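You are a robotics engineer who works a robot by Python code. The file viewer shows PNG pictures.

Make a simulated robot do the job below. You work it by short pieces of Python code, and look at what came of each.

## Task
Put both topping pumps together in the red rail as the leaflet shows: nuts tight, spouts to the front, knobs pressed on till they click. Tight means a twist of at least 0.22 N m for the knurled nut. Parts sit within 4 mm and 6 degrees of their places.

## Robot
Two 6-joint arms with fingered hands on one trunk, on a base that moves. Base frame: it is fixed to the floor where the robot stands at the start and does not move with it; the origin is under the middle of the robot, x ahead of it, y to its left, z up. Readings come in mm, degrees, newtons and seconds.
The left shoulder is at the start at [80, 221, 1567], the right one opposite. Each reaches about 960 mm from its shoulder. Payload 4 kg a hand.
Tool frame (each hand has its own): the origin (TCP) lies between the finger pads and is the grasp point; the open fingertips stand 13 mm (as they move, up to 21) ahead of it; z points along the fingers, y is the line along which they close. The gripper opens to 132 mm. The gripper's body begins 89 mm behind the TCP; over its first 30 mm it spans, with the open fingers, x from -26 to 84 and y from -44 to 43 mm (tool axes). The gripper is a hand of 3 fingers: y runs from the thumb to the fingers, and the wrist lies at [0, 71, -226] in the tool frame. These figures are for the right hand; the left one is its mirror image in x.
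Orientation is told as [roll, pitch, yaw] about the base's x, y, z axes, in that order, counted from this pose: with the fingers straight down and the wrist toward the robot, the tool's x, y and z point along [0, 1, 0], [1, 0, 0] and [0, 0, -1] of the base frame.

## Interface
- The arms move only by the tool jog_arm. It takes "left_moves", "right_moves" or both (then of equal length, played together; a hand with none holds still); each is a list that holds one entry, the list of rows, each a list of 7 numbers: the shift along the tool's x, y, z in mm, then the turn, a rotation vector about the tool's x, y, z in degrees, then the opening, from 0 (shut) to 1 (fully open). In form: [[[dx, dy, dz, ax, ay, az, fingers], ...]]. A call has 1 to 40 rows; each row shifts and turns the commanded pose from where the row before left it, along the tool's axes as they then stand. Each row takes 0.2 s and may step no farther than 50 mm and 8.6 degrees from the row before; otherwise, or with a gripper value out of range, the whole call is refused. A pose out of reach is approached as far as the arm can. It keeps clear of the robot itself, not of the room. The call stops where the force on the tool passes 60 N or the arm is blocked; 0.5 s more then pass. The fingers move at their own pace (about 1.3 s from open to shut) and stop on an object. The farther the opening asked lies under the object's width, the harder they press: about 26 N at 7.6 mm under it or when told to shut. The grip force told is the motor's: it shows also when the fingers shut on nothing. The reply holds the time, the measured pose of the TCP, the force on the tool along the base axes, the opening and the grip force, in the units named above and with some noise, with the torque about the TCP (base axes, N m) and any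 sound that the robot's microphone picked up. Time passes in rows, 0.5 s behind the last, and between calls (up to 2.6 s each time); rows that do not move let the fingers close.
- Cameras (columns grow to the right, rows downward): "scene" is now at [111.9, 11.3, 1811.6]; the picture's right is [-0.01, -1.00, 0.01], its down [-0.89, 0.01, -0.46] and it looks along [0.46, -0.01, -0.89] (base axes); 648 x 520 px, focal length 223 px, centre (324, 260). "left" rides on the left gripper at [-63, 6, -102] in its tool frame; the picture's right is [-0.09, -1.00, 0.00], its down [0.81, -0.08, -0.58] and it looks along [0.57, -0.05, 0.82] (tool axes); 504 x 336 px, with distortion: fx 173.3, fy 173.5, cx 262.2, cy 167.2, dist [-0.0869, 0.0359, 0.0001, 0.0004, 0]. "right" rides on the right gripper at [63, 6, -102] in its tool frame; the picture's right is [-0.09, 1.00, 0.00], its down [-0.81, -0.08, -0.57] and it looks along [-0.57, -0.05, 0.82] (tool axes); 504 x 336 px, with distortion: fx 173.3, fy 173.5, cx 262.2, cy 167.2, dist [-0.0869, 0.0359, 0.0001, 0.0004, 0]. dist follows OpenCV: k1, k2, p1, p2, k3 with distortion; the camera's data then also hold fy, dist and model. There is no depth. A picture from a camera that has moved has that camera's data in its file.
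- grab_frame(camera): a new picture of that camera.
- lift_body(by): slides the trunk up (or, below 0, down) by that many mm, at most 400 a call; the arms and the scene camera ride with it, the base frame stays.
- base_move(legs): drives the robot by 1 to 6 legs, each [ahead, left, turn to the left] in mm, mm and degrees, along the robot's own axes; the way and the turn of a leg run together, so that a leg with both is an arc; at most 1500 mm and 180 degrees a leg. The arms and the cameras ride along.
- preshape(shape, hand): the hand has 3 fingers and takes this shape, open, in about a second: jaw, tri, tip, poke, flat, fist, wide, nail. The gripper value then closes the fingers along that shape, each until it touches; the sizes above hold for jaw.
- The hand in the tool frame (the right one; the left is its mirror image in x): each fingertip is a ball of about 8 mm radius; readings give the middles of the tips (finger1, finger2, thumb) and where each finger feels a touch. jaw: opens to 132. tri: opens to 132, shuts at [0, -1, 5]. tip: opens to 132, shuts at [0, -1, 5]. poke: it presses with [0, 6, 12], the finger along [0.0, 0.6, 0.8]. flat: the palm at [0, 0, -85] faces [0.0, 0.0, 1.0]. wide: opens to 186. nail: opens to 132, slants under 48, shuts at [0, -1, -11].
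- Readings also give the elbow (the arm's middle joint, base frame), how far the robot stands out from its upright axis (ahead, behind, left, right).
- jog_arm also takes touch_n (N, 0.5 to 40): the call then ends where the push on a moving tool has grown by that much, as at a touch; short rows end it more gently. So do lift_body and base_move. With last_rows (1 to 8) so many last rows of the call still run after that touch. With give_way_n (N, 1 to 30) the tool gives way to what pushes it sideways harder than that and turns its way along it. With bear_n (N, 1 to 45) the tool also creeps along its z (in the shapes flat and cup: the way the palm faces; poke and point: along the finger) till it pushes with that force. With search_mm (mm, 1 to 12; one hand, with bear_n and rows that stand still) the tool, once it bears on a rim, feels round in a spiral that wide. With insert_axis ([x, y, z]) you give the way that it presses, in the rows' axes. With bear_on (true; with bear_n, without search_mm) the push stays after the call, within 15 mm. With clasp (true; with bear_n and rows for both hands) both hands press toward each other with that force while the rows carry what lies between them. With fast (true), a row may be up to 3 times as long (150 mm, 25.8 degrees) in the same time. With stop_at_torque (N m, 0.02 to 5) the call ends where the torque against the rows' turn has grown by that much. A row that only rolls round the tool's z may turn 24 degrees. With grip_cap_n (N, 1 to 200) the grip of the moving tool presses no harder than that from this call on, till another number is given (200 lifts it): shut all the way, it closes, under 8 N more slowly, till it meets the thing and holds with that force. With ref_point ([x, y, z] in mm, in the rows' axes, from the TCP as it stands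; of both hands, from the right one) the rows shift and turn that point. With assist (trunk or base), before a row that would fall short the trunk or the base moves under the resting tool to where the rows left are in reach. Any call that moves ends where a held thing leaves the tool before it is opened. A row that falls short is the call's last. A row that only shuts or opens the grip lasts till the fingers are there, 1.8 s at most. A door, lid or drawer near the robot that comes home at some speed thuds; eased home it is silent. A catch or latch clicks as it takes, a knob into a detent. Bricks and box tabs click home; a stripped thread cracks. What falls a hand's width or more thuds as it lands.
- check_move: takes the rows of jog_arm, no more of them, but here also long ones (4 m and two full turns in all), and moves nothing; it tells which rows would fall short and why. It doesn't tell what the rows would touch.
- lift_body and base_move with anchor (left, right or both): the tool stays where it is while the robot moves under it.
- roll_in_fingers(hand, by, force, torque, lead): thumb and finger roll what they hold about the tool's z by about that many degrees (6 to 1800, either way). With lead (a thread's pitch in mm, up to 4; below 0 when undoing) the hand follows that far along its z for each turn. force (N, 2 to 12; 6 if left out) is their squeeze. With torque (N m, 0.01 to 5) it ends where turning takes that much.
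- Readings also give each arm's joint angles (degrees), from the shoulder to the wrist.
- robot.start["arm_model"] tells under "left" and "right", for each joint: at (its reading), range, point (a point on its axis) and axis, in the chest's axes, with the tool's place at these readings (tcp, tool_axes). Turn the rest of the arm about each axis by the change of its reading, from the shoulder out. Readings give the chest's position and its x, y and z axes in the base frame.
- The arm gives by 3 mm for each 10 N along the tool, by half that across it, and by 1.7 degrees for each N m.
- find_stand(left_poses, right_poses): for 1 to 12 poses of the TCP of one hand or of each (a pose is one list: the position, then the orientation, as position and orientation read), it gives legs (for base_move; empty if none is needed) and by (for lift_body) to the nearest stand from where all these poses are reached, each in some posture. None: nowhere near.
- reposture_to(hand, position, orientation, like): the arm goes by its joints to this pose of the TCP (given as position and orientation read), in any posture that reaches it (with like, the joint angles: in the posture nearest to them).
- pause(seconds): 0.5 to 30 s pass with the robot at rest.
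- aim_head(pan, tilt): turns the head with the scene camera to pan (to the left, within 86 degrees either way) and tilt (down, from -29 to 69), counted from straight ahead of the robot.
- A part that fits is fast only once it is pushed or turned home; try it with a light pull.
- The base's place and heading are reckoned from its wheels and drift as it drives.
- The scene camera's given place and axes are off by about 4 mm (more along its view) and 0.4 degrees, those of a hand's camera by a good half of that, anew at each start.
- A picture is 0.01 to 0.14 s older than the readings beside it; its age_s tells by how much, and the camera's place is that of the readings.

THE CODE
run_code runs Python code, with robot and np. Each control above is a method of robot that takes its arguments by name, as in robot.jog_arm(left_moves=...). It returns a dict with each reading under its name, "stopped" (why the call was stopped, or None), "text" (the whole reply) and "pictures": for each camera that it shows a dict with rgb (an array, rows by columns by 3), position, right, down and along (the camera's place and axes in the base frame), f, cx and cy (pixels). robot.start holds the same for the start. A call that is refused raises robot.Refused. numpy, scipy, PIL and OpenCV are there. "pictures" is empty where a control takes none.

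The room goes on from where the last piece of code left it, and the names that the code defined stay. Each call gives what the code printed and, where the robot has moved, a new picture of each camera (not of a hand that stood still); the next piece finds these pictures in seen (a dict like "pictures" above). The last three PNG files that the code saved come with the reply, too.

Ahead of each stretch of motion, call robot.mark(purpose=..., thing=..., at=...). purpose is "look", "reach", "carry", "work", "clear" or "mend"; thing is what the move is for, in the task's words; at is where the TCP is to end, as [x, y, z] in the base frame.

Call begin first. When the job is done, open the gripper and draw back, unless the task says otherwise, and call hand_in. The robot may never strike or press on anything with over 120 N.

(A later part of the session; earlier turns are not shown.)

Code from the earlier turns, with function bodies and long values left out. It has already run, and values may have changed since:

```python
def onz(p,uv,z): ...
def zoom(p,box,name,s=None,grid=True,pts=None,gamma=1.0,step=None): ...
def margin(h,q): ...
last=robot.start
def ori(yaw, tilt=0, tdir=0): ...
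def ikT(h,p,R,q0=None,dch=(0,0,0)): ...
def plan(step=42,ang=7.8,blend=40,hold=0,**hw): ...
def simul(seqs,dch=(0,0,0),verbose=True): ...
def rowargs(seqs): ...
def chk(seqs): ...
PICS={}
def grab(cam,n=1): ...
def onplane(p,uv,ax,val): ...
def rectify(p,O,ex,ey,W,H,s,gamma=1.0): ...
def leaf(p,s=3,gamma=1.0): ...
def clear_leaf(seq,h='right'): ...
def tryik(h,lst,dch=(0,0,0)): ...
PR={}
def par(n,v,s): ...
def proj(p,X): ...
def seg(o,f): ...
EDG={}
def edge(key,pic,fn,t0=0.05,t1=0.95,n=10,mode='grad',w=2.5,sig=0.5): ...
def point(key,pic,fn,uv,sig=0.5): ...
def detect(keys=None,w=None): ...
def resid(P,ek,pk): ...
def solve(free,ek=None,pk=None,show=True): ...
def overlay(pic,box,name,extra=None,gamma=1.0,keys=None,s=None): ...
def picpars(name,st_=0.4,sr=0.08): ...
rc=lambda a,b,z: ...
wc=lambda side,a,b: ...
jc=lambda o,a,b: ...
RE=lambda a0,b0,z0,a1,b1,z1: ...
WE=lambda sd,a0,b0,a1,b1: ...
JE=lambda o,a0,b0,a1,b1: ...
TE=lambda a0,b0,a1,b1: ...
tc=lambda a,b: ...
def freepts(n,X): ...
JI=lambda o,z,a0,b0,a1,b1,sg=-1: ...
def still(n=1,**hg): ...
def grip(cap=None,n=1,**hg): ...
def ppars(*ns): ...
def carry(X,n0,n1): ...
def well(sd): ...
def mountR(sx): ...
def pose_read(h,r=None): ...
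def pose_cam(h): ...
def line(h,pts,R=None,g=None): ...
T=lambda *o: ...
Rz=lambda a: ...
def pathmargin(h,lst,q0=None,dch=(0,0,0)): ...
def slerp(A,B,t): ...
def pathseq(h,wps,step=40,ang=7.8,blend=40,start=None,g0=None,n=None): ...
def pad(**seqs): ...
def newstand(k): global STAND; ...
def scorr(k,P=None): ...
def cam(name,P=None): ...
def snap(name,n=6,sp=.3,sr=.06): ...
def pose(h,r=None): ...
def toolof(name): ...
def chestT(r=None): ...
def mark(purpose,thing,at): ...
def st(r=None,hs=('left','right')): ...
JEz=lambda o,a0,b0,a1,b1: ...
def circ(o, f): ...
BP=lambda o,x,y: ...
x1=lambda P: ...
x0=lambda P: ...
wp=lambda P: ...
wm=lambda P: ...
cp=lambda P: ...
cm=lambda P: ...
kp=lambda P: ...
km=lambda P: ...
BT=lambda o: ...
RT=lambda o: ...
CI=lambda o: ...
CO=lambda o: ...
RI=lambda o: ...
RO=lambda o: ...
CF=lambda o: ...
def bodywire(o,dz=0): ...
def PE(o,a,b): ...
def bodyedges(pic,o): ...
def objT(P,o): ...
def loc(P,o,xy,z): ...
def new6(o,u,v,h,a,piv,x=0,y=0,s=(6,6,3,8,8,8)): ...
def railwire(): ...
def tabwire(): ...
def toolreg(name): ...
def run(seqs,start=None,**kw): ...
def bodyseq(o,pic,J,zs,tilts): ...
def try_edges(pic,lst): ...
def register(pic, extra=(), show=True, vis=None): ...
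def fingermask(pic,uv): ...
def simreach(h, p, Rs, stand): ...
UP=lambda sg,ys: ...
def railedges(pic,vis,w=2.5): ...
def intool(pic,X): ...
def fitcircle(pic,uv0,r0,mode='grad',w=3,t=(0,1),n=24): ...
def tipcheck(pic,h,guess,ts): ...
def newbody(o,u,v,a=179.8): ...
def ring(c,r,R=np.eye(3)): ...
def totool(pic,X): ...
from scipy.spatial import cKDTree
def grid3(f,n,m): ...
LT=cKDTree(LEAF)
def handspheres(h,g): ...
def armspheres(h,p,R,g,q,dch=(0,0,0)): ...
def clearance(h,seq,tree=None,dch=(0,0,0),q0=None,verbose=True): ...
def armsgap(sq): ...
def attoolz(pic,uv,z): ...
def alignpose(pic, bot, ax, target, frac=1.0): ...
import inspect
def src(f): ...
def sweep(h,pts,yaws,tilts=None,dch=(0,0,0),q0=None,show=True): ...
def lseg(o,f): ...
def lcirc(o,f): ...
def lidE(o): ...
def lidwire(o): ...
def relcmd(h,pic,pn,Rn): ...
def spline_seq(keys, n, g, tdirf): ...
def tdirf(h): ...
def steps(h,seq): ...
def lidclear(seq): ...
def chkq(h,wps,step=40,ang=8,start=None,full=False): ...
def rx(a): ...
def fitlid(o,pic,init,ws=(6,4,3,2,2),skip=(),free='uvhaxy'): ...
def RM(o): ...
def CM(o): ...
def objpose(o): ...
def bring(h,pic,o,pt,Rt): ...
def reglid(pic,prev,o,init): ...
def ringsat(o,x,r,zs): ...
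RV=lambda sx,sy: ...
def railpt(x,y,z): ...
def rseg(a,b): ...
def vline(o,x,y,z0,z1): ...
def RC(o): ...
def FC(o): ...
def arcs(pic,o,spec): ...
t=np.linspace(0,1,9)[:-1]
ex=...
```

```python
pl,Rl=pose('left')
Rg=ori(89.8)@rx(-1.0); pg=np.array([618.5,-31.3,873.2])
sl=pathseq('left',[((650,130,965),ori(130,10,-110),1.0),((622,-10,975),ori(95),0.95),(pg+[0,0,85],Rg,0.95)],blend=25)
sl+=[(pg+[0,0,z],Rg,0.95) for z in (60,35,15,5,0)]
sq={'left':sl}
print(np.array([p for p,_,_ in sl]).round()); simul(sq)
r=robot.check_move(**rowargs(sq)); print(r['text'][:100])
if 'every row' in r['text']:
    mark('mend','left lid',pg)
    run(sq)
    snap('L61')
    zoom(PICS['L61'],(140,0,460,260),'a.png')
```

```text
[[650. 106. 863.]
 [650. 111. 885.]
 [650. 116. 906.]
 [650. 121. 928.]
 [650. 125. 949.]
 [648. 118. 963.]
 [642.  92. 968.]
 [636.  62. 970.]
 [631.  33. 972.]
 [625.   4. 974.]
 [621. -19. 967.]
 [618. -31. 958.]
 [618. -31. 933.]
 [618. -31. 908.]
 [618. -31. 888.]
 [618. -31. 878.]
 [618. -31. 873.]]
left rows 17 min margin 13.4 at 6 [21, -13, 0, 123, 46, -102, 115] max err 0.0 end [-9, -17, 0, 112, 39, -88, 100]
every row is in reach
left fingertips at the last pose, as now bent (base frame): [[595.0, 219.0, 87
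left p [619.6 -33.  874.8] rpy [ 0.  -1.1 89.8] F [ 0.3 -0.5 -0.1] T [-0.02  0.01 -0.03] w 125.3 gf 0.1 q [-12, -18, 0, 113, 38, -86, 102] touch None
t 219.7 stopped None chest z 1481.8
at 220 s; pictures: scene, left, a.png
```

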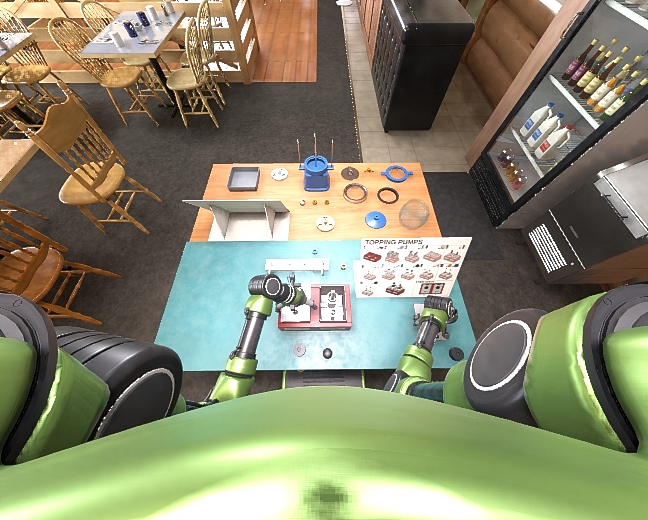

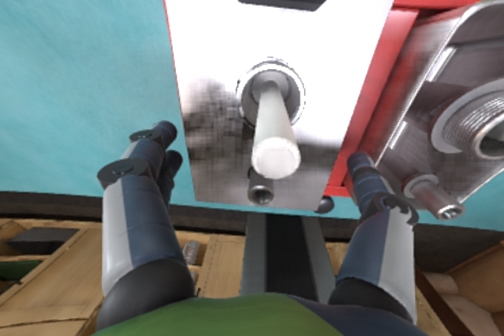

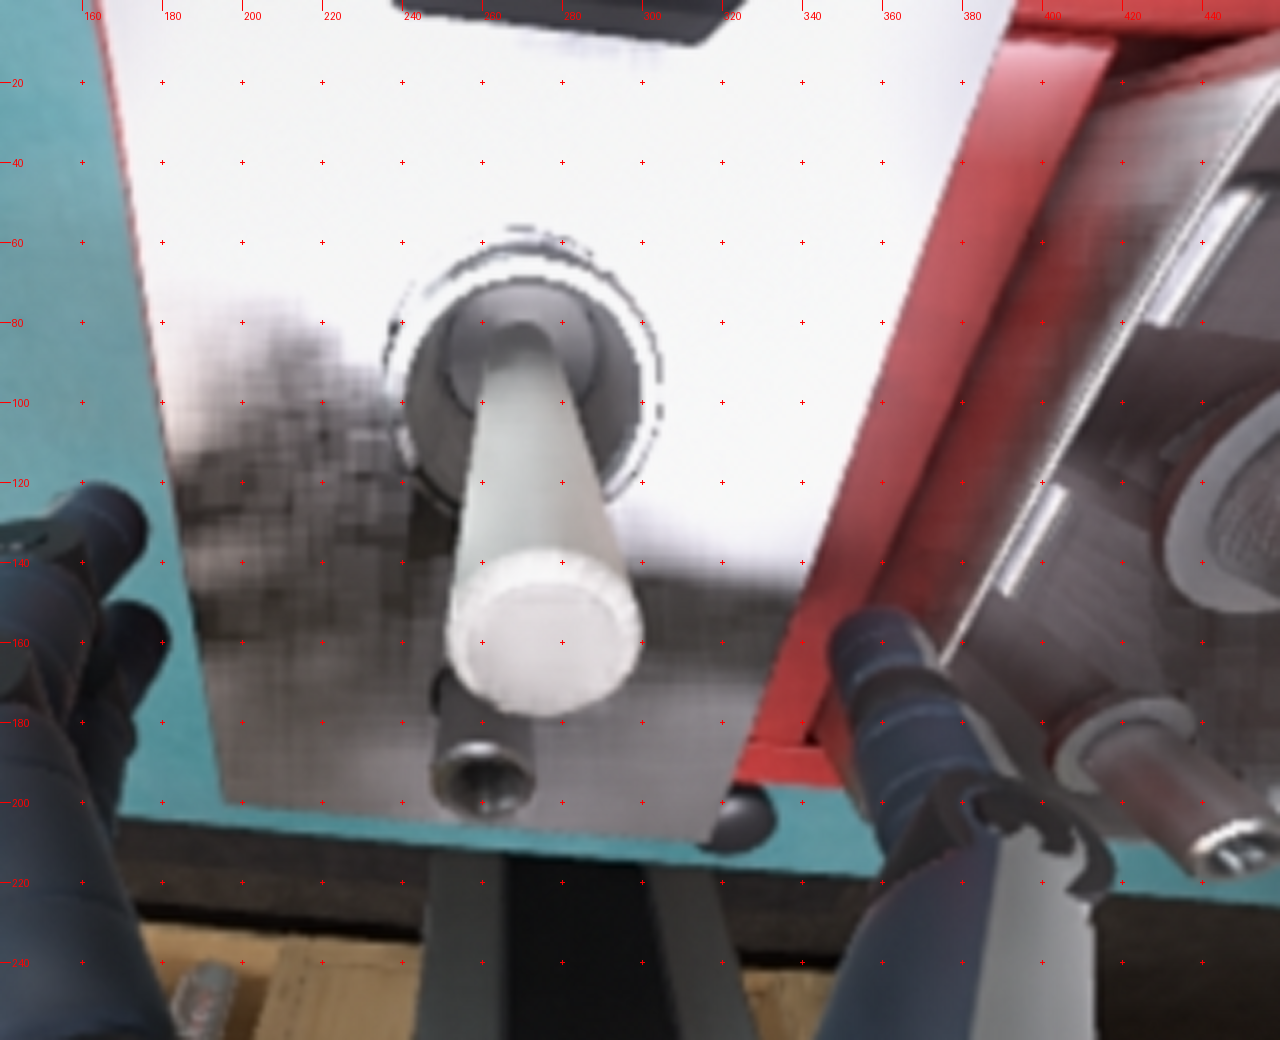

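```python
def fitlid2(o,pic,init,free='uvha',spec=None):
    new6(o,*init[:4],0,init[4],init[5],s=(15,15,10,10,10,10))
    E=lidE(o)
    spec=spec or [(E[1],.1,.97,14,'grad',3),(E[2],.05,.4,5,'grad',3),(E[2],.65,.95,5,'grad',3),(E[3],.03,.9,14,'grad',3)]
    ks=try_edges(pic,spec)
    for i,w in enumerate((5,3,2,2)):
        detect(ks,w=w); solve([o+c for c in free],ks,[],show=(i==3))
    return ks
kk=fitlid2('ML','L61',(662,-32,870,179.8,0,-1.5),free='uvhay')
print('plate at grip, tool frame',intool('L61',loc(PR,'ML',[[42,0]],0)), 'earlier grip',intool('L55',loc(PR,'FL',[[20,0]],0)))
overlay('L61',(140,0,460,260),'a.png',extra=lidwire('ML'),keys=kk)
```

```text
MLu=661.36±0.40  MLv=-31.68±0.08  MLh=869.71±0.15  MLa=179.77±0.10  MLy=-1.83±0.21
rms px {}
plate at grip, tool frame [[0.27 1.37 3.82]] earlier grip [[-1.2  -0.92  2.69]]
at 220 s; pictures: a.png
```

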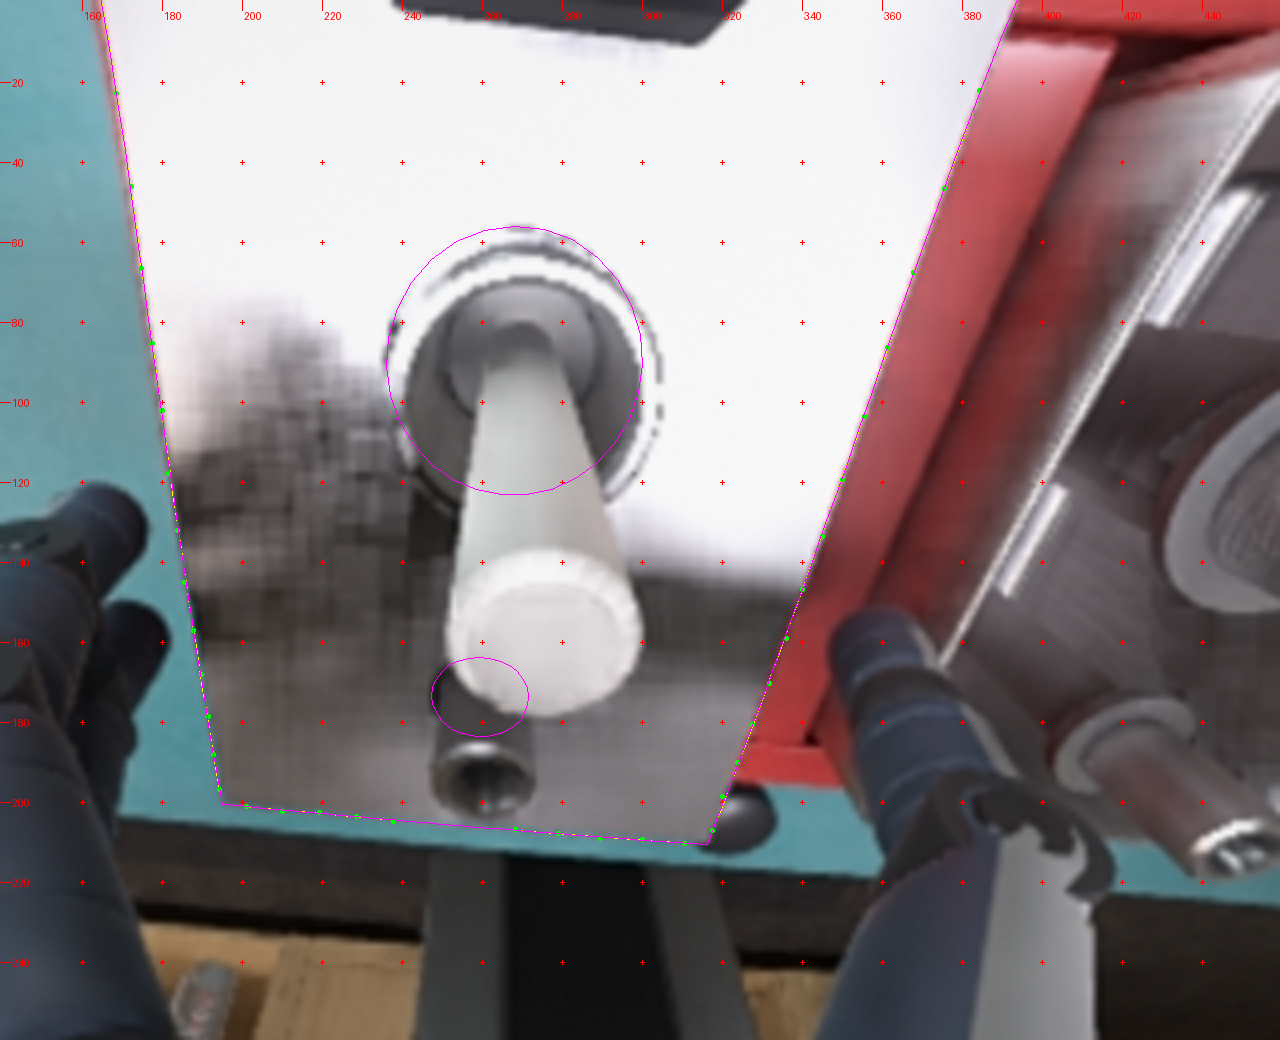

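```python
grip(cap=15,left=0.0)
print([l for l in last['text'].split('\n') if 'sound' in l or 'heard' in l])
snap('L62')
kk=fitlid2('NL','L62',(661.4,-33,869,179.8,0,-1.5),free='uvhay')
overlay('L62',(140,0,460,260),'a.png',extra=lidwire('NL'),keys=kk)
```

```text
left p [619.7 -33.8 874.7] rpy [-0.1 -1.2 89.8] F [-0.3  0.1  0.1] T [ 0.09 -0.01  0.  ] w 106.4 gf 14.7 q [-12, -18, 0, 114, 38, -86, 102] touch [[-12.5, 56.2, 6.5], [11.1, 56.0, 7.0], [-0.2, -54.6, 5.1]]
t 221.1 stopped None chest z 1481.8
left tips [[-12.1, 61.2, 4.0], [12.7, 61.4, 6.2], [0.0, -60.5, 4.2]]
[]
NLu=660.88±0.45  NLv=-33.29±0.08  NLh=868.95±0.16  NLa=180.67±0.11  NLy=0.10±0.23
rms px {}
at 221 s; pictures: scene, left, a.png
```

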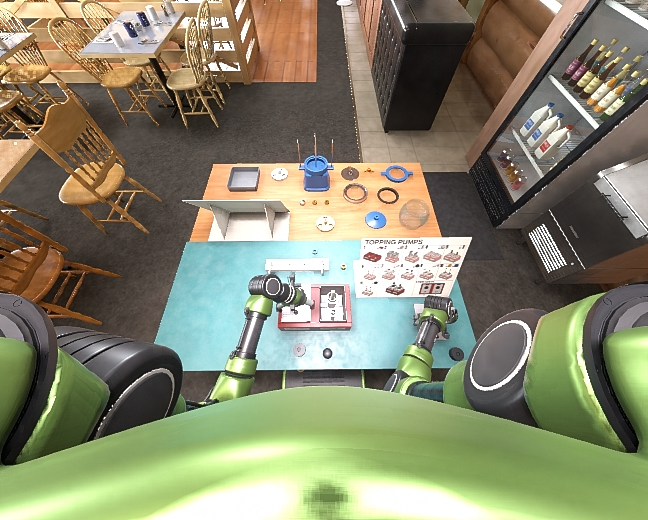

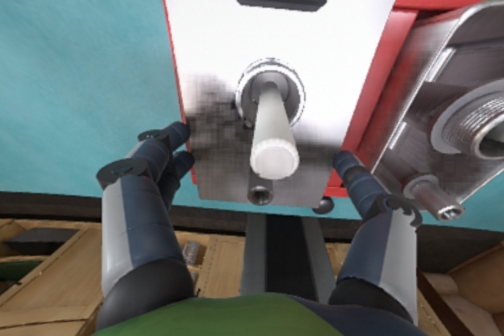

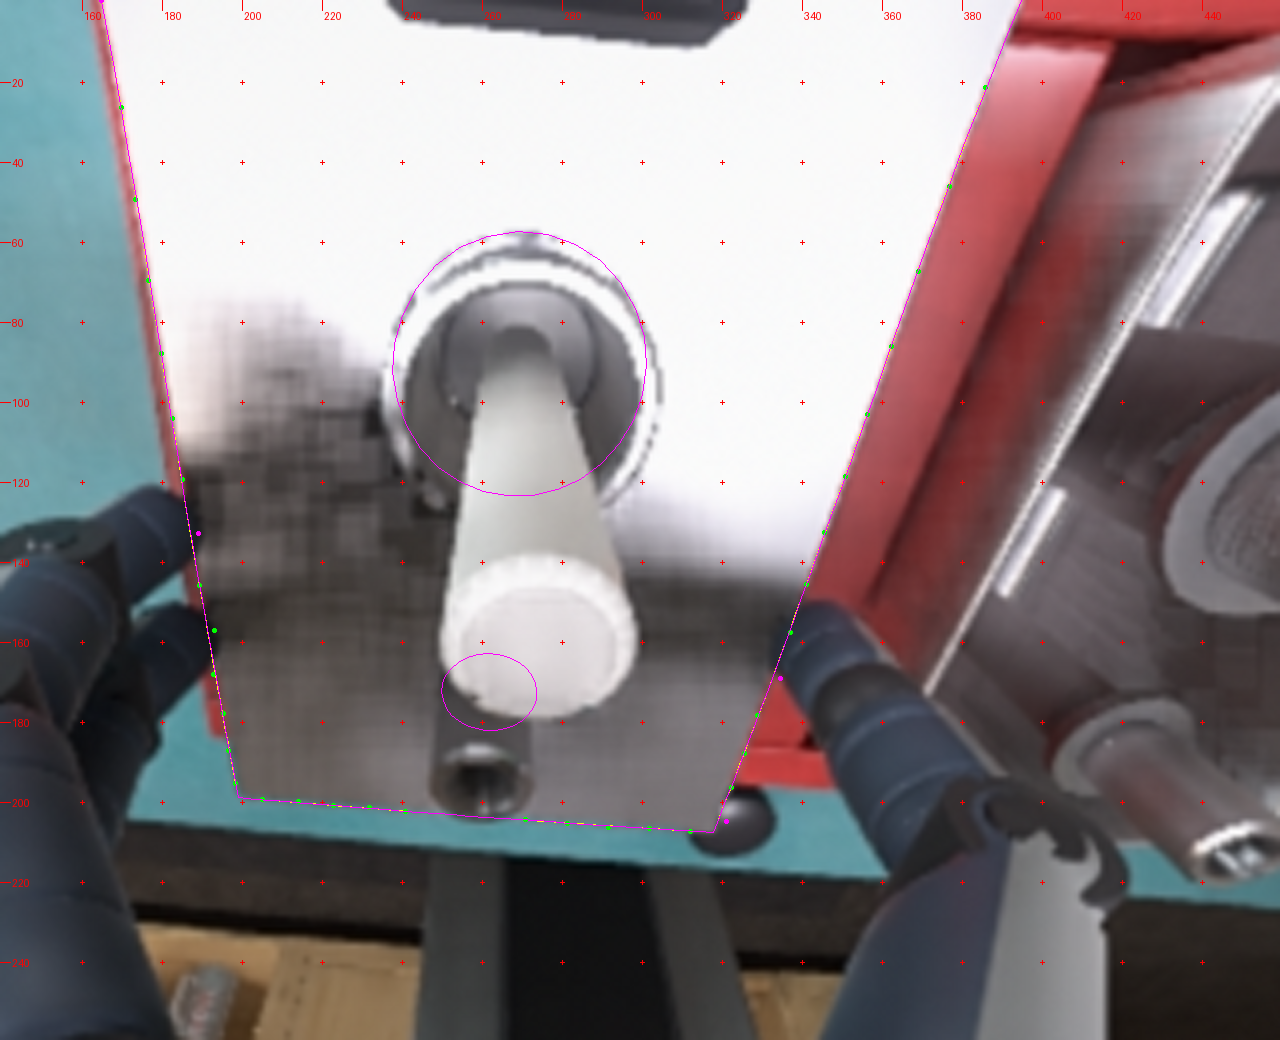

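```python
pl,Rl=pose('left')
run({'left':[(pl+[0,0.8,-0.5],Rl,0.0),(pl+[0,1.7,-1.0],Rl,0.0)]})
mark('clear','left lid',pl+[0,1.7,0])
grip(left=0.95)
snap('L63')
kk=fitlid2('OL','L63',(661,-32.5,869,180.3,0,0),free='uvhay')
for k in ppars('L63'): pass
overlay('L63',(140,0,460,260),'a.png',extra=lidwire('OL')+list(railwire()),keys=kk)
```

```text
left p [619.6 -31.8 873.9] rpy [-0.1 -1.2 89.7] F [ 0.2 -1.2  2.4] T [ 0.04 -0.02 -0.04] w 105.2 gf 14.9 q [-12, -18, 0, 113, 38, -86, 101] touch [[-11.6, 55.5, 6.6], [11.1, 55.1, 6.4], [0.7, -53.5, 4.8]]
t 221.7 stopped None chest z 1480.5
left p [618.3 -30.9 873.6] rpy [ 0.  -1.  89.8] F [-0.4 -0.5  0.7] T [ 0.    0.01 -0.02] w 125.6 gf 0.0 q [-11, -19, 0, 113, 38, -86, 101] touch None
t 222.9 stopped None chest z 1480.5
left tips [[-11.9, 70.8, 4.8], [11.4, 71.2, 4.3], [-0.3, -71.8, 3.8]]
OLu=663.63±0.44  OLv=-31.37±0.08  OLh=869.66±0.16  OLa=179.81±0.12  OLy=-1.72±0.24
rms px {'L63_3x': 0.69}
at 223 s; pictures: scene, left, a.png
```

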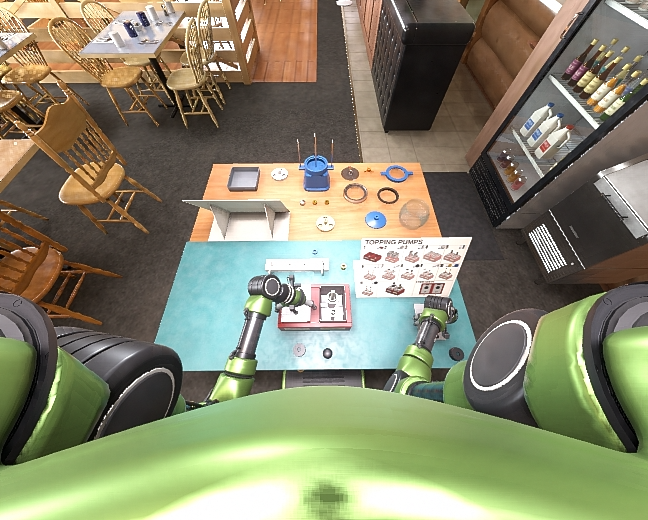

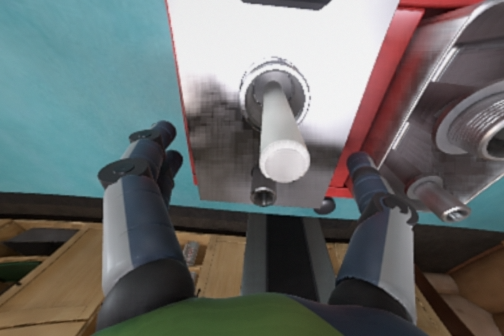

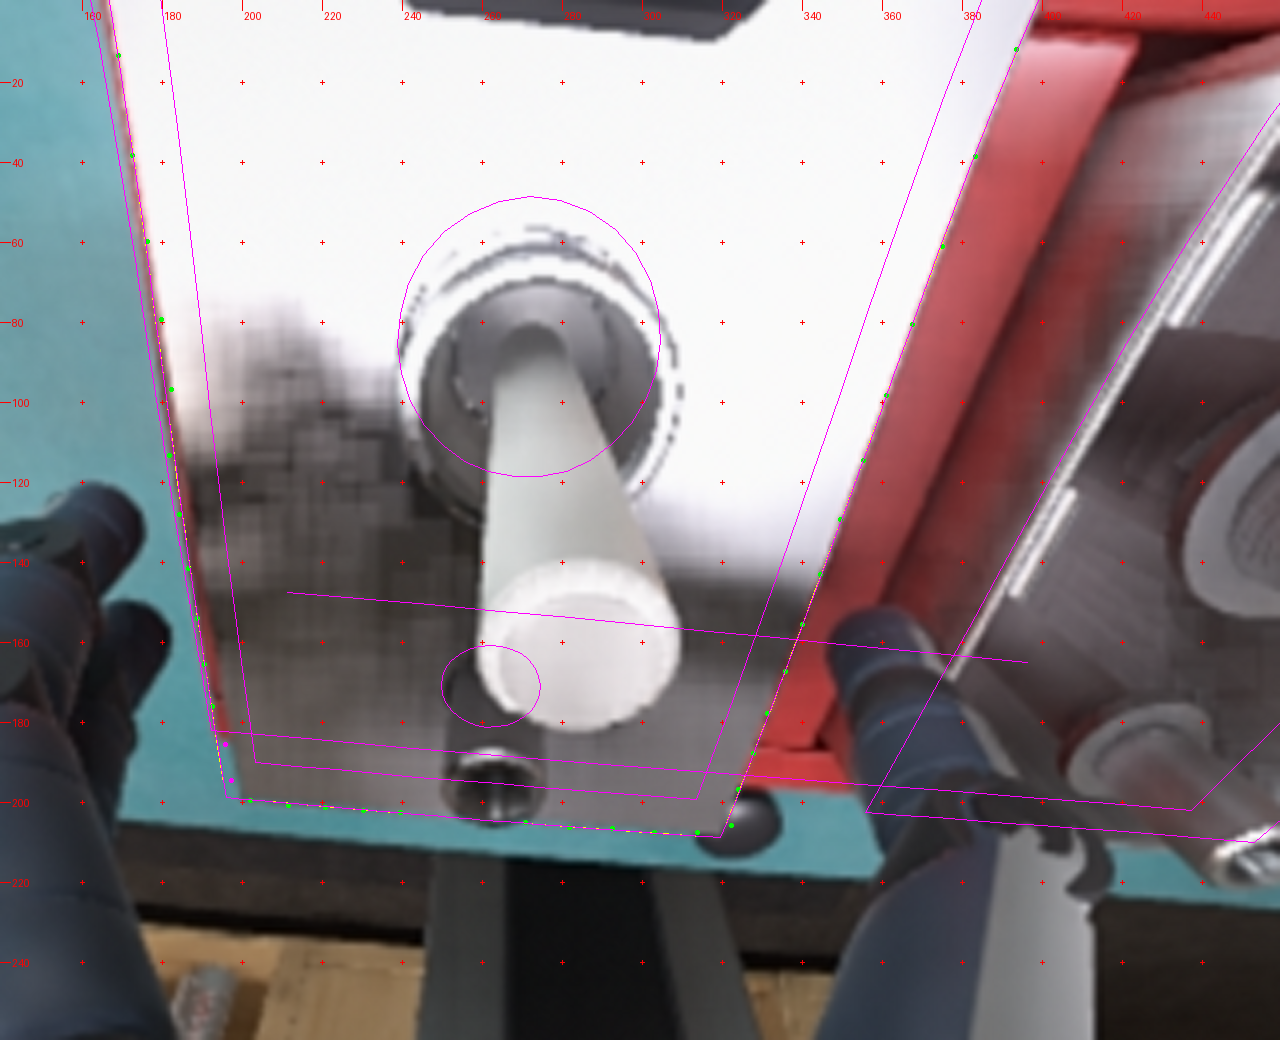

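```python
zoom(PICS['L63'],(155,0,215,210),'b.png',s=5)
new6('OL',661,-32.3,868.9,180.4,0,0,0,s=(15,15,10,10,10,10))
E=lidE('OL')
kk=try_edges('L63',[(E[3],.15,.45,8,'grad',2),(E[3],.0,.12,3,'grad',2),(E[2],.05,.4,5,'grad',2),(E[2],.65,.95,5,'grad',2),(E[1],.1,.9,14,'grad',2),(E[3],.6,.9,6,'grad',2)])
for k in kk: print(k,proj(cam('L63'),EDG[k]['fn'](PR,EDG[k]['t'][[0,-1]])).round().tolist())
```

```text
L63_4x [[197.0, 179.0], [188.0, 128.0]]
L63_5x [[200.0, 199.0], [197.0, 184.0]]
L63_6x [[314.0, 207.0], [273.0, 204.0]]
L63_7x [[242.0, 202.0], [206.0, 199.0]]
L63_8x [[393.0, 18.0], [325.0, 196.0]]
L63_9x [[183.0, 94.0], [167.0, -6.0]]
at 223 s; pictures: b.png
```

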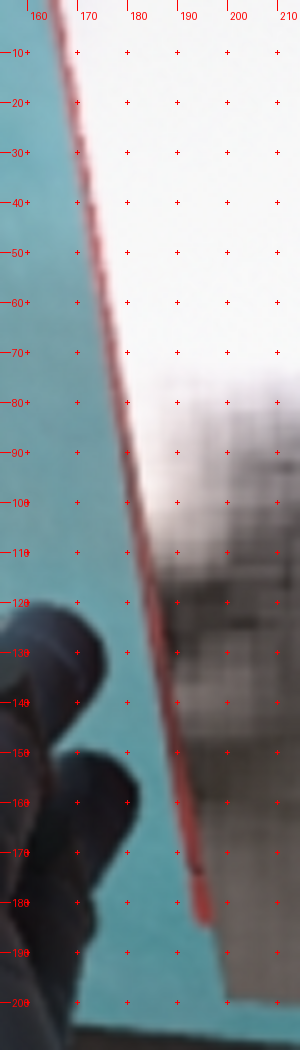

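```python
for k in kk[:1]: EDG[k]['mode']='red'
for w in (1.5,1.2,1.2): detect(kk,w=w); solve(['OL'+c for c in 'uvhay'],kk,[],show=(w==1.2))
overlay('L63',(140,0,460,260),'a.png',extra=lidwire('OL'),keys=kk)
```

```text
OLu=659.84±0.41  OLv=-31.82±0.07  OLh=868.94±0.14  OLa=180.64±0.10  OLy=0.12±0.20
rms px {'L63_5x': 0.64}
OLu=659.78±0.41  OLv=-31.82±0.07  OLh=868.93±0.14  OLa=180.62±0.10  OLy=0.14±0.20
rms px {'L63_5x': 0.65}
at 223 s; pictures: a.png
```

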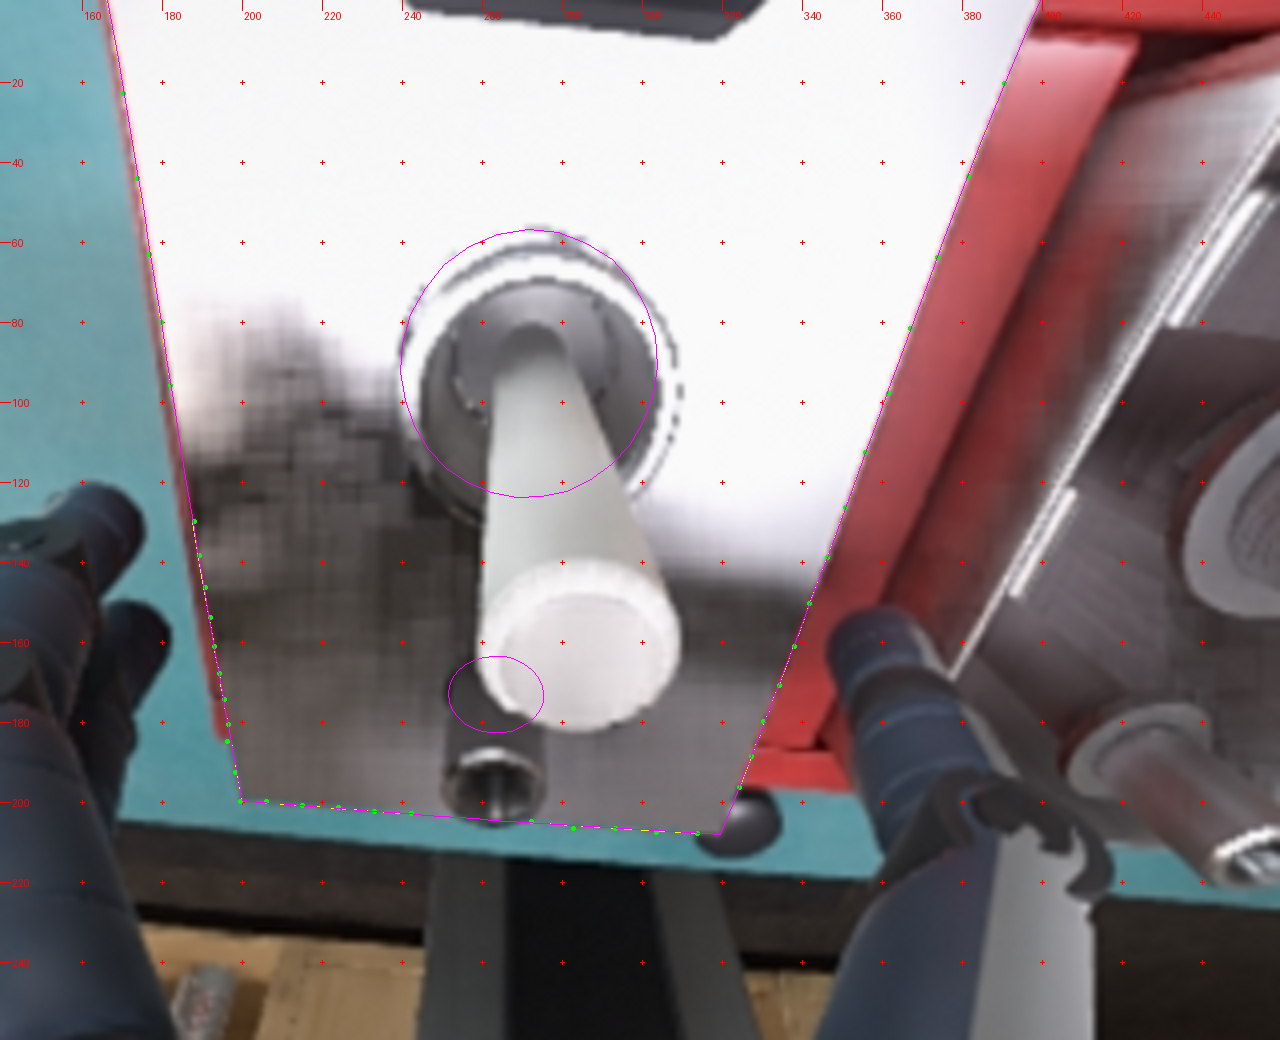

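```python
def yawmap(h,p,yaws,dch=(0,0,0),tilt=0):
    psi=tdirf(h)(np.array(p,float)); o=[]
    for y in yaws:
        rel=(y-psi+180)%360-180
        sg=1 if h=='left' else -1
        q0=np.array([sg*psi,0,0,100,np.sign(rel)*30*sg,-90,rel*sg*0.85])
        q,e=ikT(h,np.array(p,float),ori(y,tilt,psi),q0,dch)
        o.append((y,q.round().astype(int).tolist(),round(float(e)),round(float(margin(h,q)))))
    for x in o: print(x)
snap('S63')
print('left nutA'); yawmap('left',(480,-35,762),range(-180,181,20))
print('right nutA'); yawmap('right',(480,-35,762),range(-180,181,30))
print('right nutB'); yawmap('right',(455,-668,762),range(-180,181,30))
zoom(PICS['S63'],(270,325,350,375),'a.png')
```

```text
left nutA
(-180, [-63, -34, 0, 103, -43, -56, -96], 0, 32)
(-160, [-66, -31, 0, 102, -42, -72, -80], 0, 35)
(-140, [-65, -28, 0, 100, -38, -85, -67], 0, 30)
(-120, [-62, -24, 0, 98, -33, -96, -55], 0, 19)
(-100, [-58, -22, 0, 96, -26, -104, -42], 0, 11)
(-80, [-53, -20, 0, 95, -18, -110, -29], 0, 5)
(-60, [-47, -19, 0, 94, -9, -114, -14], 0, 1)
(-40, [-41, -18, 0, 94, 1, -115, 1], 0, 0)
(-20, [-35, -19, 0, 94, 11, -114, 16], 0, 1)
(0, [-30, -20, 0, 95, 20, -110, 30], 0, 5)
(20, [-25, -22, 0, 96, 28, -103, 44], 0, 12)
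(40, [-20, -25, 0, 98, 34, -95, 56], 0, 20)
(60, [-18, -28, 0, 100, 40, -84, 69], 0, 31)
(80, [-17, -31, 0, 102, 43, -71, 82], 0, 35)
(100, [-20, -34, 0, 103, 44, -54, 99], 0, 32)
(120, [-29, -37, 0, 104, 35, -36, 126], 0, 29)
(140, [-42, -38, 0, 104, -3, -26, -175], 0, -3)
(160, [-55, -37, 0, 104, -36, -38, -122], 0, 29)
(180, [-63, -34, 0, 103, -43, -56, -96], 0, 32)
right nutA
(-180, [-80, -4, 0, 81, -41, -74, -89], 0, 27)
(-150, [-77, -9, 0, 86, -36, -54, -117], 0, 30)
(-120, [-71, -12, 0, 89, -12, -38, -162], 0, 10)
(-90, [-64, -11, 0, 88, 24, -43, 141], 0, 31)
(-60, [-59, -8, 0, 85, 39, -62, 104], 0, 48)
(-30, [-57, -2, 0, 79, 40, -82, 80], 0, 33)
(0, [-59, 3, 0, 73, 34, -98, 57], 0, 17)
(30, [-63, 8, 0, 67, 21, -109, 34], 0, 6)
(60, [-67, 10, 0, 64, 5, -114, 8], 0, 1)
(90, [-72, 10, 0, 65, -12, -113, -18], 0, 2)
(120, [-77, 6, 0, 69, -27, -106, -44], 0, 9)
(150, [-80, 1, 0, 75, -37, -92, -66], 0, 23)
(180, [-80, -4, 0, 81, -41, -74, -89], 0, 27)
right nutB
(-180, [84, -9, 0, 87, 41, -77, 86], 0, 23)
(-150, [83, -3, 0, 81, 36, -95, 64], 0, 20)
(-120, [80, 1, 0, 76, 26, -108, 42], 0, 7)
(-90, [75, 4, 0, 73, 11, -115, 16], 0, 0)
(-60, [69, 4, 0, 73, -7, -116, -10], 0, -1)
(-30, [64, 2, 0, 75, -23, -110, -36], 0, 5)
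(0, [60, -2, 0, 80, -34, -98, -59], 0, 17)
(30, [59, -8, 0, 85, -41, -81, -81], 0, 34)
(60, [61, -13, 0, 90, -40, -61, -105], 0, 46)
(90, [66, -16, 0, 93, -23, -41, -144], 0, 28)
(120, [75, -17, 0, 93, 15, -38, 157], 0, 15)
(150, [81, -14, 0, 91, 38, -55, 113], 0, 26)
(180, [84, -9, 0, 87, 41, -77, 86], 0, 23)
at 223 s; pictures: a.png
```

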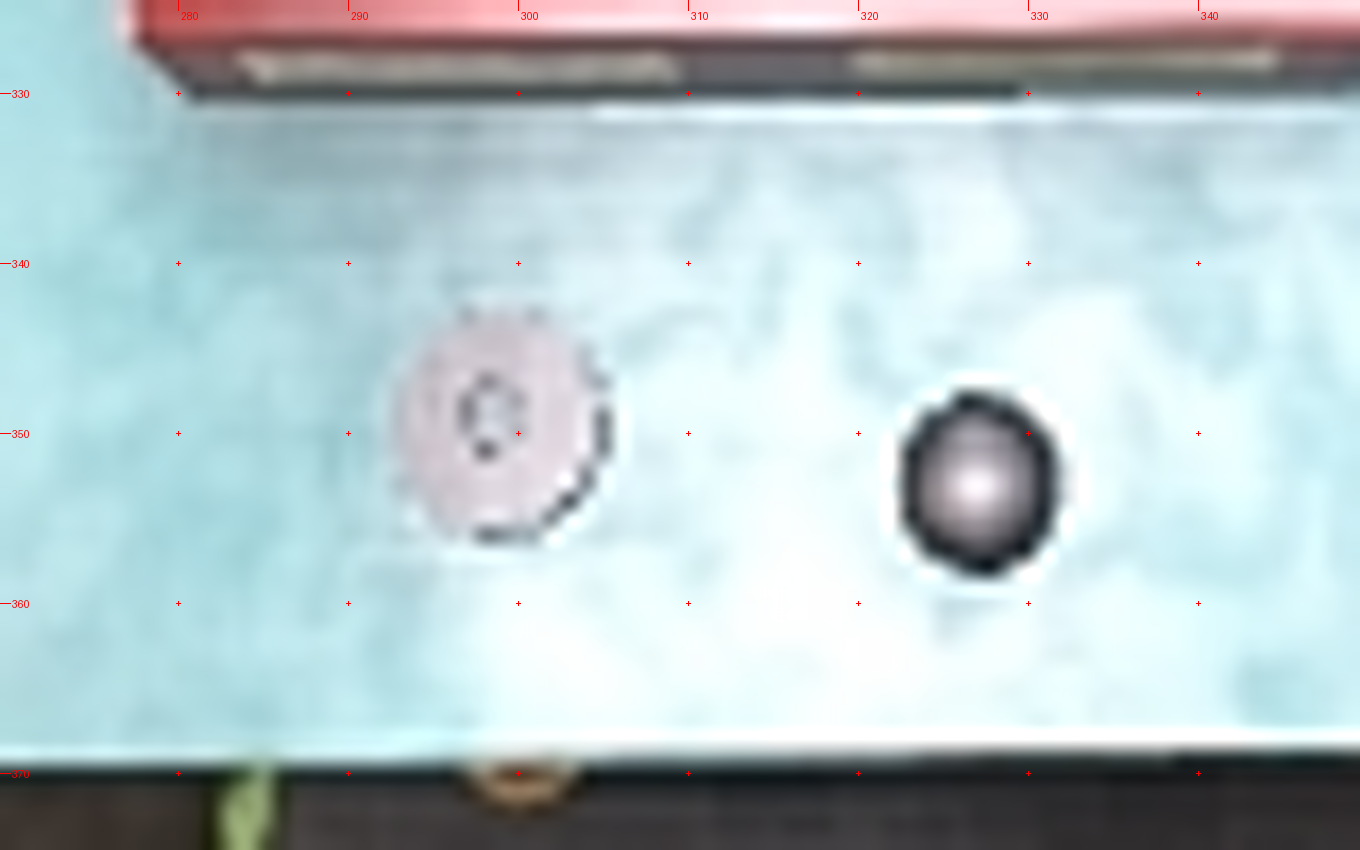

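```python
def boxpts(u0,u1,v0,v1,z0,z1,s=6):
    U=np.linspace(u0,u1,max(2,int((u1-u0)/s)+1));V=np.linspace(v0,v1,max(2,int((v1-v0)/s)+1));Z=np.linspace(z0,z1,max(2,int((z1-z0)/s)+1))
    G=np.stack(np.meshgrid(U,V,Z,indexing='ij'),-1).reshape(-1,3)
    m=(G[:,0]==u0)|(G[:,0]==u1)|(G[:,1]==v0)|(G[:,1]==v1)|(G[:,2]==z1)
    return G[m]
def cylpts(u,v,r,z0,z1,s=4):
    a=np.linspace(0,2*np.pi,max(8,int(2*np.pi*r/s)),endpoint=False)
    P_=[np.c_[u+r*np.cos(a),v+r*np.sin(a),np.full(len(a),z)] for z in np.linspace(z0,z1,max(2,int((z1-z0)/s)+1))]
    P_+=[np.c_[u+r/2*np.cos(a),v+r/2*np.sin(a),np.full(len(a),z1)]]
    return np.vstack(P_)
VL,VR=-31.5,-174
RAILP=boxpts(553,731,-248,43,742,834)
LIDP={v:np.vstack([boxpts(566,716,v-55,v+55,834,869),boxpts(701,712,v-20,v+20,869,886,4),cylpts(601,v,9,869,894)]) for v in (VL,VR)}
RODP={v:np.vstack([cylpts(661,v,18,869,885),cylpts(661,v,6,885,946)]) for v in (VL,VR)}
PUMP=cKDTree(np.vstack([RAILP]+list(LIDP.values())+list(RODP.values())))
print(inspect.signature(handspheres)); hs=handspheres('left',1.0) if len(inspect.signature(handspheres).parameters)==2 else None; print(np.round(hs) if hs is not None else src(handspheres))
```

```text
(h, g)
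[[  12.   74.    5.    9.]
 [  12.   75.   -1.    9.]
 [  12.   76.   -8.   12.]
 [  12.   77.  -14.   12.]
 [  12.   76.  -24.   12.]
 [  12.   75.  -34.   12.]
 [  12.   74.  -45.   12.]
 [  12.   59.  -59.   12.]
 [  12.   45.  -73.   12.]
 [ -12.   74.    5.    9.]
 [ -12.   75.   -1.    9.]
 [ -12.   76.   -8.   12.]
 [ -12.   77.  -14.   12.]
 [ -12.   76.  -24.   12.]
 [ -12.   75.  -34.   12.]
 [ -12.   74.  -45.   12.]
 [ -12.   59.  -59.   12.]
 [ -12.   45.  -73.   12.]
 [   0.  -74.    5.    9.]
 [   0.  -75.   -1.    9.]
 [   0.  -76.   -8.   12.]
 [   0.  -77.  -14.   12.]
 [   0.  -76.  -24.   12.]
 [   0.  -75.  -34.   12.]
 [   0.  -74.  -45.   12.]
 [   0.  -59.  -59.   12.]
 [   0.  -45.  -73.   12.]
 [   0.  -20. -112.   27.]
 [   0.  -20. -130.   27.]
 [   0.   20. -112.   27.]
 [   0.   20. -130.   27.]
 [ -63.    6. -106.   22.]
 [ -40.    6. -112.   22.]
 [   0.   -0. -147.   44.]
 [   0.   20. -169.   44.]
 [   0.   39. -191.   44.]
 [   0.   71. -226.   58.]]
at 223 s; pictures: none, as the robot has not moved
```

```python
pl,Rl=pose('left'); pr,Rr=pose('right')
nutA=np.array([479,-35,766.])
print(onz(cam('S63'),(298.7,349.3),766), onz(cam('S63'),(327,353),770))
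sl=[(pl+[0,0,15],Rl,0.95),(pl+[-5,0,38],Rl,0.95)]
sl+=pathseq('left',[((520,-34,905),ori(62),0.8),((479,-35,835),ori(35),0.6)],start=(pl+[-5,0,38],Rl),g0=0.95,step=20,ang=5)
upR=[(pr+[0,0,z],Rr,0.0) for z in (4,16)]
keys=[(0,*(pr+[0,0,16]),87.7,0),(0.12,590,-582,798,73,0),(0.35,607,-530,833,22,23),(0.55,618,-465,880,-25,32),(0.75,632,-365,958,-66,20),(0.88,639,-265,986,-84,7),(1,643,-173,984,-90,0)]
sr=upR+[(p,R@rx(-1.0),g) for p,R,g in spline_seq(keys,36,0.0,tdirf('right'))]
sq=pad(left=sl,right=sr); simul(sq); print(steps('right',sr).max(0)); print(lidclear(sr))
def lidtree(seq,tree):
    gx,gy=np.meshgrid(np.linspace(-80,80,20),np.linspace(-56,56,15)); L=np.c_[gx.ravel(),gy.ravel(),np.full(gx.size,8.)]
    return [round(tree.query(p+L@R.T)[0].min()) for p,R,g in seq]
print(lidtree(sr,LT)); clearance('right',sr); clearance('left',sl,PUMP); clearance('left',[(np.array([479,-35,762.]),ori(20),0.6)],PUMP); print(armsgap(sq))
r=robot.check_move(**rowargs(sq)); print(r['text'][:300])
```

```text
[477.  -38.5 766. ] [ 461.29 -150.57  770.  ]
left rows 38 min margin 8.3 at 13 [-21, -27, 0, 113, 35, -107, 61] max err 0.0 end [-21, -27, 0, 113, 34, -107, 60]
right rows 38 min margin 3.5 at 27 [17, -22, 0, 129, 32, -112, 49] max err 0.0 end [-23, -7, 0, 122, 35, -96, 123]
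[23.57  7.77]
[-1, 11, 18, 25, 32, 38, 43, 46, 47, 45, 43, 40, 37, 36, 37, 39, 43, 49, 56, 66, 78, 86, 91, 100, 111, 124, 139, 153, 167, 180, 96, 85, 94, 26, 24, 23, 22, 21]
[36, 40, 40, 41, 40, 40, 39, 38, 39, 41, 46, 52, 60, 69, 77, 85, 81, 79, 79, 79, 81, 84, 86, 89, 92, 95, 97, 98, 99, 99, 100, 101, 101, 100, 99, 99, 102, 108]
right leaflet clearance (95.2, [595.0, -572.0, 765.0], np.float64(12.0)) at row 0 margin 3.5
left leaflet clearance (7.8, [552.0, 5.0, 879.0], np.float64(9.0)) at row 9 margin 8.3
left leaflet clearance (-2.5, [544.0, -24.0, 807.0], np.float64(12.0)) at row 0 margin 11.7
98.7
right hand would fall short: row 20, 21, 22, 23, 24, 25, 26, 27, 28, 29, 30, 31, 32, 33, 34, 35, 36, 37, 38 (row 20: the arm would meet the robot's body; short by 12.0 mm and 7.0 degrees; another posture of the arm reaches the last pose; with assist the robot looks for a place from which the rows ar
at 223 s; pictures: scene
```

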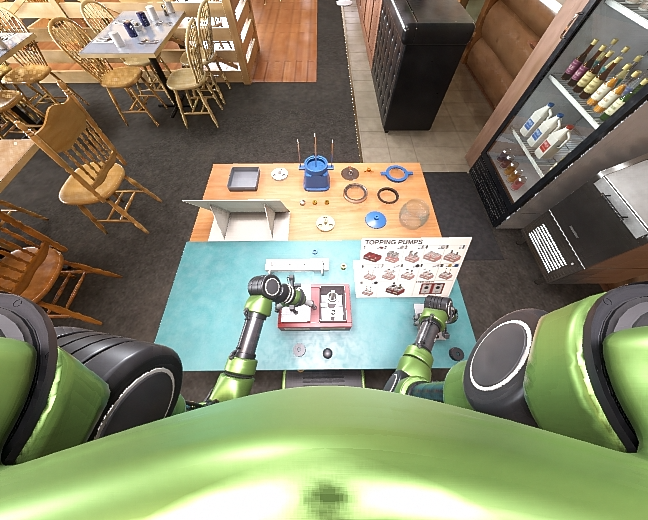

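```python
for y in (30,40,50,60,70,80,90):
    print(y,end=' '); clearance('left',[(np.array([477,-38,z]),ori(y),0.56) for z in (800,780,760)],PUMP)
sl=[(pl+[0,0,15],Rl,0.95),(pl+[-5,0,38],Rl,0.95)]
sl+=pathseq('left',[((510,-37,915),ori(68),0.8),((477,-38,835),ori(50),0.56)],start=(pl+[-5,0,38],Rl),g0=0.95,step=20,ang=5,blend=25)
for du in (40,60,80):
    keys=[(0,*(pr+[0,0,16]),87.7,0),(0.12,592,-588,798,73,0),(0.35,610+du*0.6,-560,838,22,19),(0.55,620+du,-490,885,-25,28),(0.75,632+du,-370,958,-66,16),(0.88,639+du*0.45,-265,986,-84,5),(1,643,-173,984,-90,0)]
    sr=upR+[(p,R@rx(-1.0),g) for p,R,g in spline_seq(keys,36,0.0,tdirf('right'))]
    sq=pad(left=sl,right=sr); simul(sq); print(steps('right',sr).max(0), min(lidclear(sr)[3:]),min(lidtree(sr,LT))); clearance('right',sr); clearance('left',sl,PUMP)
    r=robot.check_move(**rowargs(sq)); print(r['text'][:200])
    if 'every row' in r['text']: break
```

```text
30 left leaflet clearance (2.9, [538.0, -17.0, 805.0], np.float64(12.0)) at row 2 margin 11.1
40 left leaflet clearance (7.5, [534.0, -6.0, 805.0], np.float64(12.0)) at row 2 margin 16.0
50 left leaflet clearance (14.0, [527.0, 3.0, 805.0], np.float64(12.0)) at row 2 margin 21.4
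60 left leaflet clearance (9.7, [535.0, -64.0, 866.0], np.float64(22.0)) at row 2 margin 27.4
70 left leaflet clearance (6.0, [538.0, -54.0, 866.0], np.float64(22.0)) at row 2 margin 33.9
80 left leaflet clearance (4.1, [540.0, -43.0, 866.0], np.float64(22.0)) at row 2 margin 32.1
90 left leaflet clearance (4.2, [540.0, -32.0, 866.0], np.float64(22.0)) at row 2 margin 30.4
left rows 38 min margin 15.1 at 7 [-15, -30, 0, 126, 41, -100, 87] max err 0.0 end [-20, -30, 0, 114, 38, -98, 70]
right rows 38 min margin -1.7 at 26 [17, -13, 0, 121, 29, -117, 45] max err 0.0 end [-23, -7, 0, 122, 35, -96, 123]
[24.7   7.46] 21 31
right leaflet clearance (81.9, [665.0, -519.0, 870.0], np.float64(12.0)) at row 17 margin -1.7
left leaflet clearance (11.1, [618.0, -101.0, 882.0], np.float64(9.0)) at row 0 margin 15.1
right hand would fall short: row 27 (row 27: joint 5 at its end (1 is at the shoulder); short by 21.0 mm and 6.0 degrees; another posture of the arm reaches the last pose; with assist the robot looks 
left rows 38 min margin 15.1 at 7 [-15, -30, 0, 126, 41, -100, 87] max err 0.0 end [-20, -30, 0, 114, 38, -98, 70]
right rows 38 min margin -1.6 at 26 [16, -10, 0, 118, 29, -117, 46] max err 0.0 end [-23, -7, 0, 122, 35, -96, 123]
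[25.37  7.46] 21 27
right leaflet clearance (66.3, [686.0, -503.0, 870.0], np.float64(9.0)) at row 19 margin -1.6
left leaflet clearance (11.1, [618.0, -101.0, 882.0], np.float64(9.0)) at row 0 margin 15.1
right hand would fall short: row 27 (row 27: joint 5 at its end (1 is at the shoulder); short by 21.0 mm and 6.0 degrees; another posture of the arm reaches the last pose; with assist the robot looks 
left rows 38 min margin 15.1 at 7 [-15, -30, 0, 126, 41, -100, 87] max err 0.0 end [-20, -30, 0, 114, 38, -98, 70]
right rows 38 min margin -1.4 at 26 [15, -7, 0, 116, 29, -116, 47] max err 0.0 end [-23, -7, 0, 122, 35, -96, 123]
[26.37  7.47] 21 12
right leaflet clearance (49.4, [710.0, -492.0, 878.0], np.float64(9.0)) at row 20 margin -1.4
left leaflet clearance (11.1, [618.0, -101.0, 882.0], np.float64(9.0)) at row 0 margin 15.1
right hand would fall short: row 27 (row 27: joint 5 at its end (1 is at the shoulder); short by 21.0 mm and 6.0 degrees; another posture of the arm reaches the last pose; with assist the robot looks
at 223 s; pictures: scene
```

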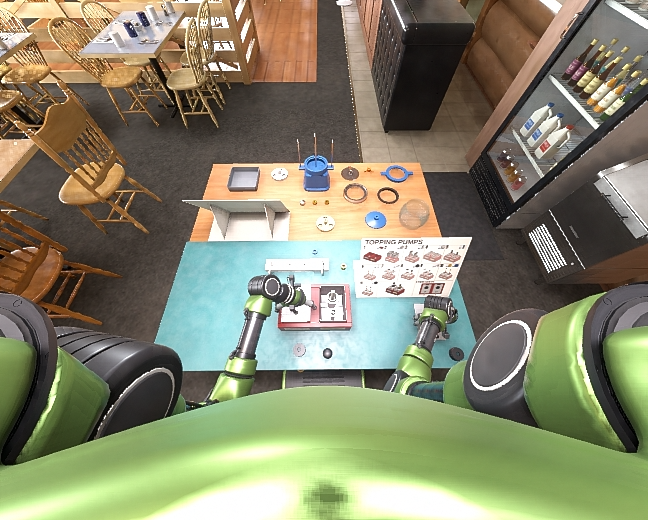

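```python
du=52
keys=[(0,*(pr+[0,0,16]),87.7,0),(0.12,592,-588,798,73,0),(0.35,610+du*0.6,-560,838,22,19),(0.55,620+du,-490,880,-26,30),(0.75,632+du,-370,952,-68,22),(0.88,639+du*0.5,-265,988,-85,8),(1,643,-173,984,-90,0)]
sr=upR+[(p,R@rx(-1.0),g) for p,R,g in spline_seq(keys,36,0.0,tdirf('right'))]
sq=pad(left=sl,right=sr); simul(sq); print(steps('right',sr).max(0), min(lidclear(sr)[3:]),min(lidtree(sr,LT))); clearance('right',sr)
r=robot.check_move(**rowargs(sq)); print(r['text'][:200])
if 'every row' in r['text']:
    mark('carry','right lid',(643,-173,984))
    run({'left':sl[:2],'right':sr[:2]})
    print(last['right_touch'],last['right_fingertips'])
    snap('R64')
    fitlid('ZR','R64',(565,-594,768,-2.2,0,0),ws=(6,4,3,2,2))
```

```text
left rows 38 min margin 15.1 at 7 [-15, -30, 0, 126, 41, -100, 87] max err 0.0 end [-20, -30, 0, 114, 38, -98, 70]
right rows 38 min margin 5.3 at 25 [19, -15, 0, 119, 24, -110, 34] max err 0.0 end [-23, -7, 0, 122, 35, -96, 123]
[25.57  7.45] 21 29
right leaflet clearance (71.1, [679.0, -503.0, 866.0], np.float64(9.0)) at row 19 margin 5.3
every row is in reach
left fingertips at the last pose, as now bent (base frame): [[510.0, 159.0, 829.0], [488.0, 168.0, 829.0], [442.0, 32.0, 830.0]]
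right fingertips at the last pose, as now bent (b
left p [614.3 -31.3 912. ] rpy [-0.2 -1.1 89.8] F [ 0.  -0.2 -0.1] T [ 0.01 -0.01  0.01] w 125.7 gf 0.1 q [-12, -19, 0, 120, 38, -91, 105] touch None
right p [ 581.3 -590.4  768.4] rpy [-0.1 -1.  87.7] F [-0.3  0.5 -1. ] T [-0.02 -0.05  0.  ] w 105.4 gf 18.2 q [37, -13, 0, 91, -37, -59, -110] touch [[11.4, 55.9, 5.9], [-11.8, 55.8, 4.6], [-0.4, -54.4, 3.0]]
t 223.9 stopped None chest z 1480.4
[[11.4, 55.9, 5.9], [-11.8, 55.8, 4.6], [-0.4, -54.4, 3.0]] [[11.9, 61.5, 6.5], [-11.5, 60.6, 5.2], [0.5, -60.0, 4.0]]
ZRu=565.28±0.07  ZRv=-587.78±0.10  ZRh=766.39±0.13  ZRa=-2.33±0.07  ZRx=-0.25±0.23  ZRy=-0.40±0.12
rms px {}
at 224 s; pictures: scene, right, left
```

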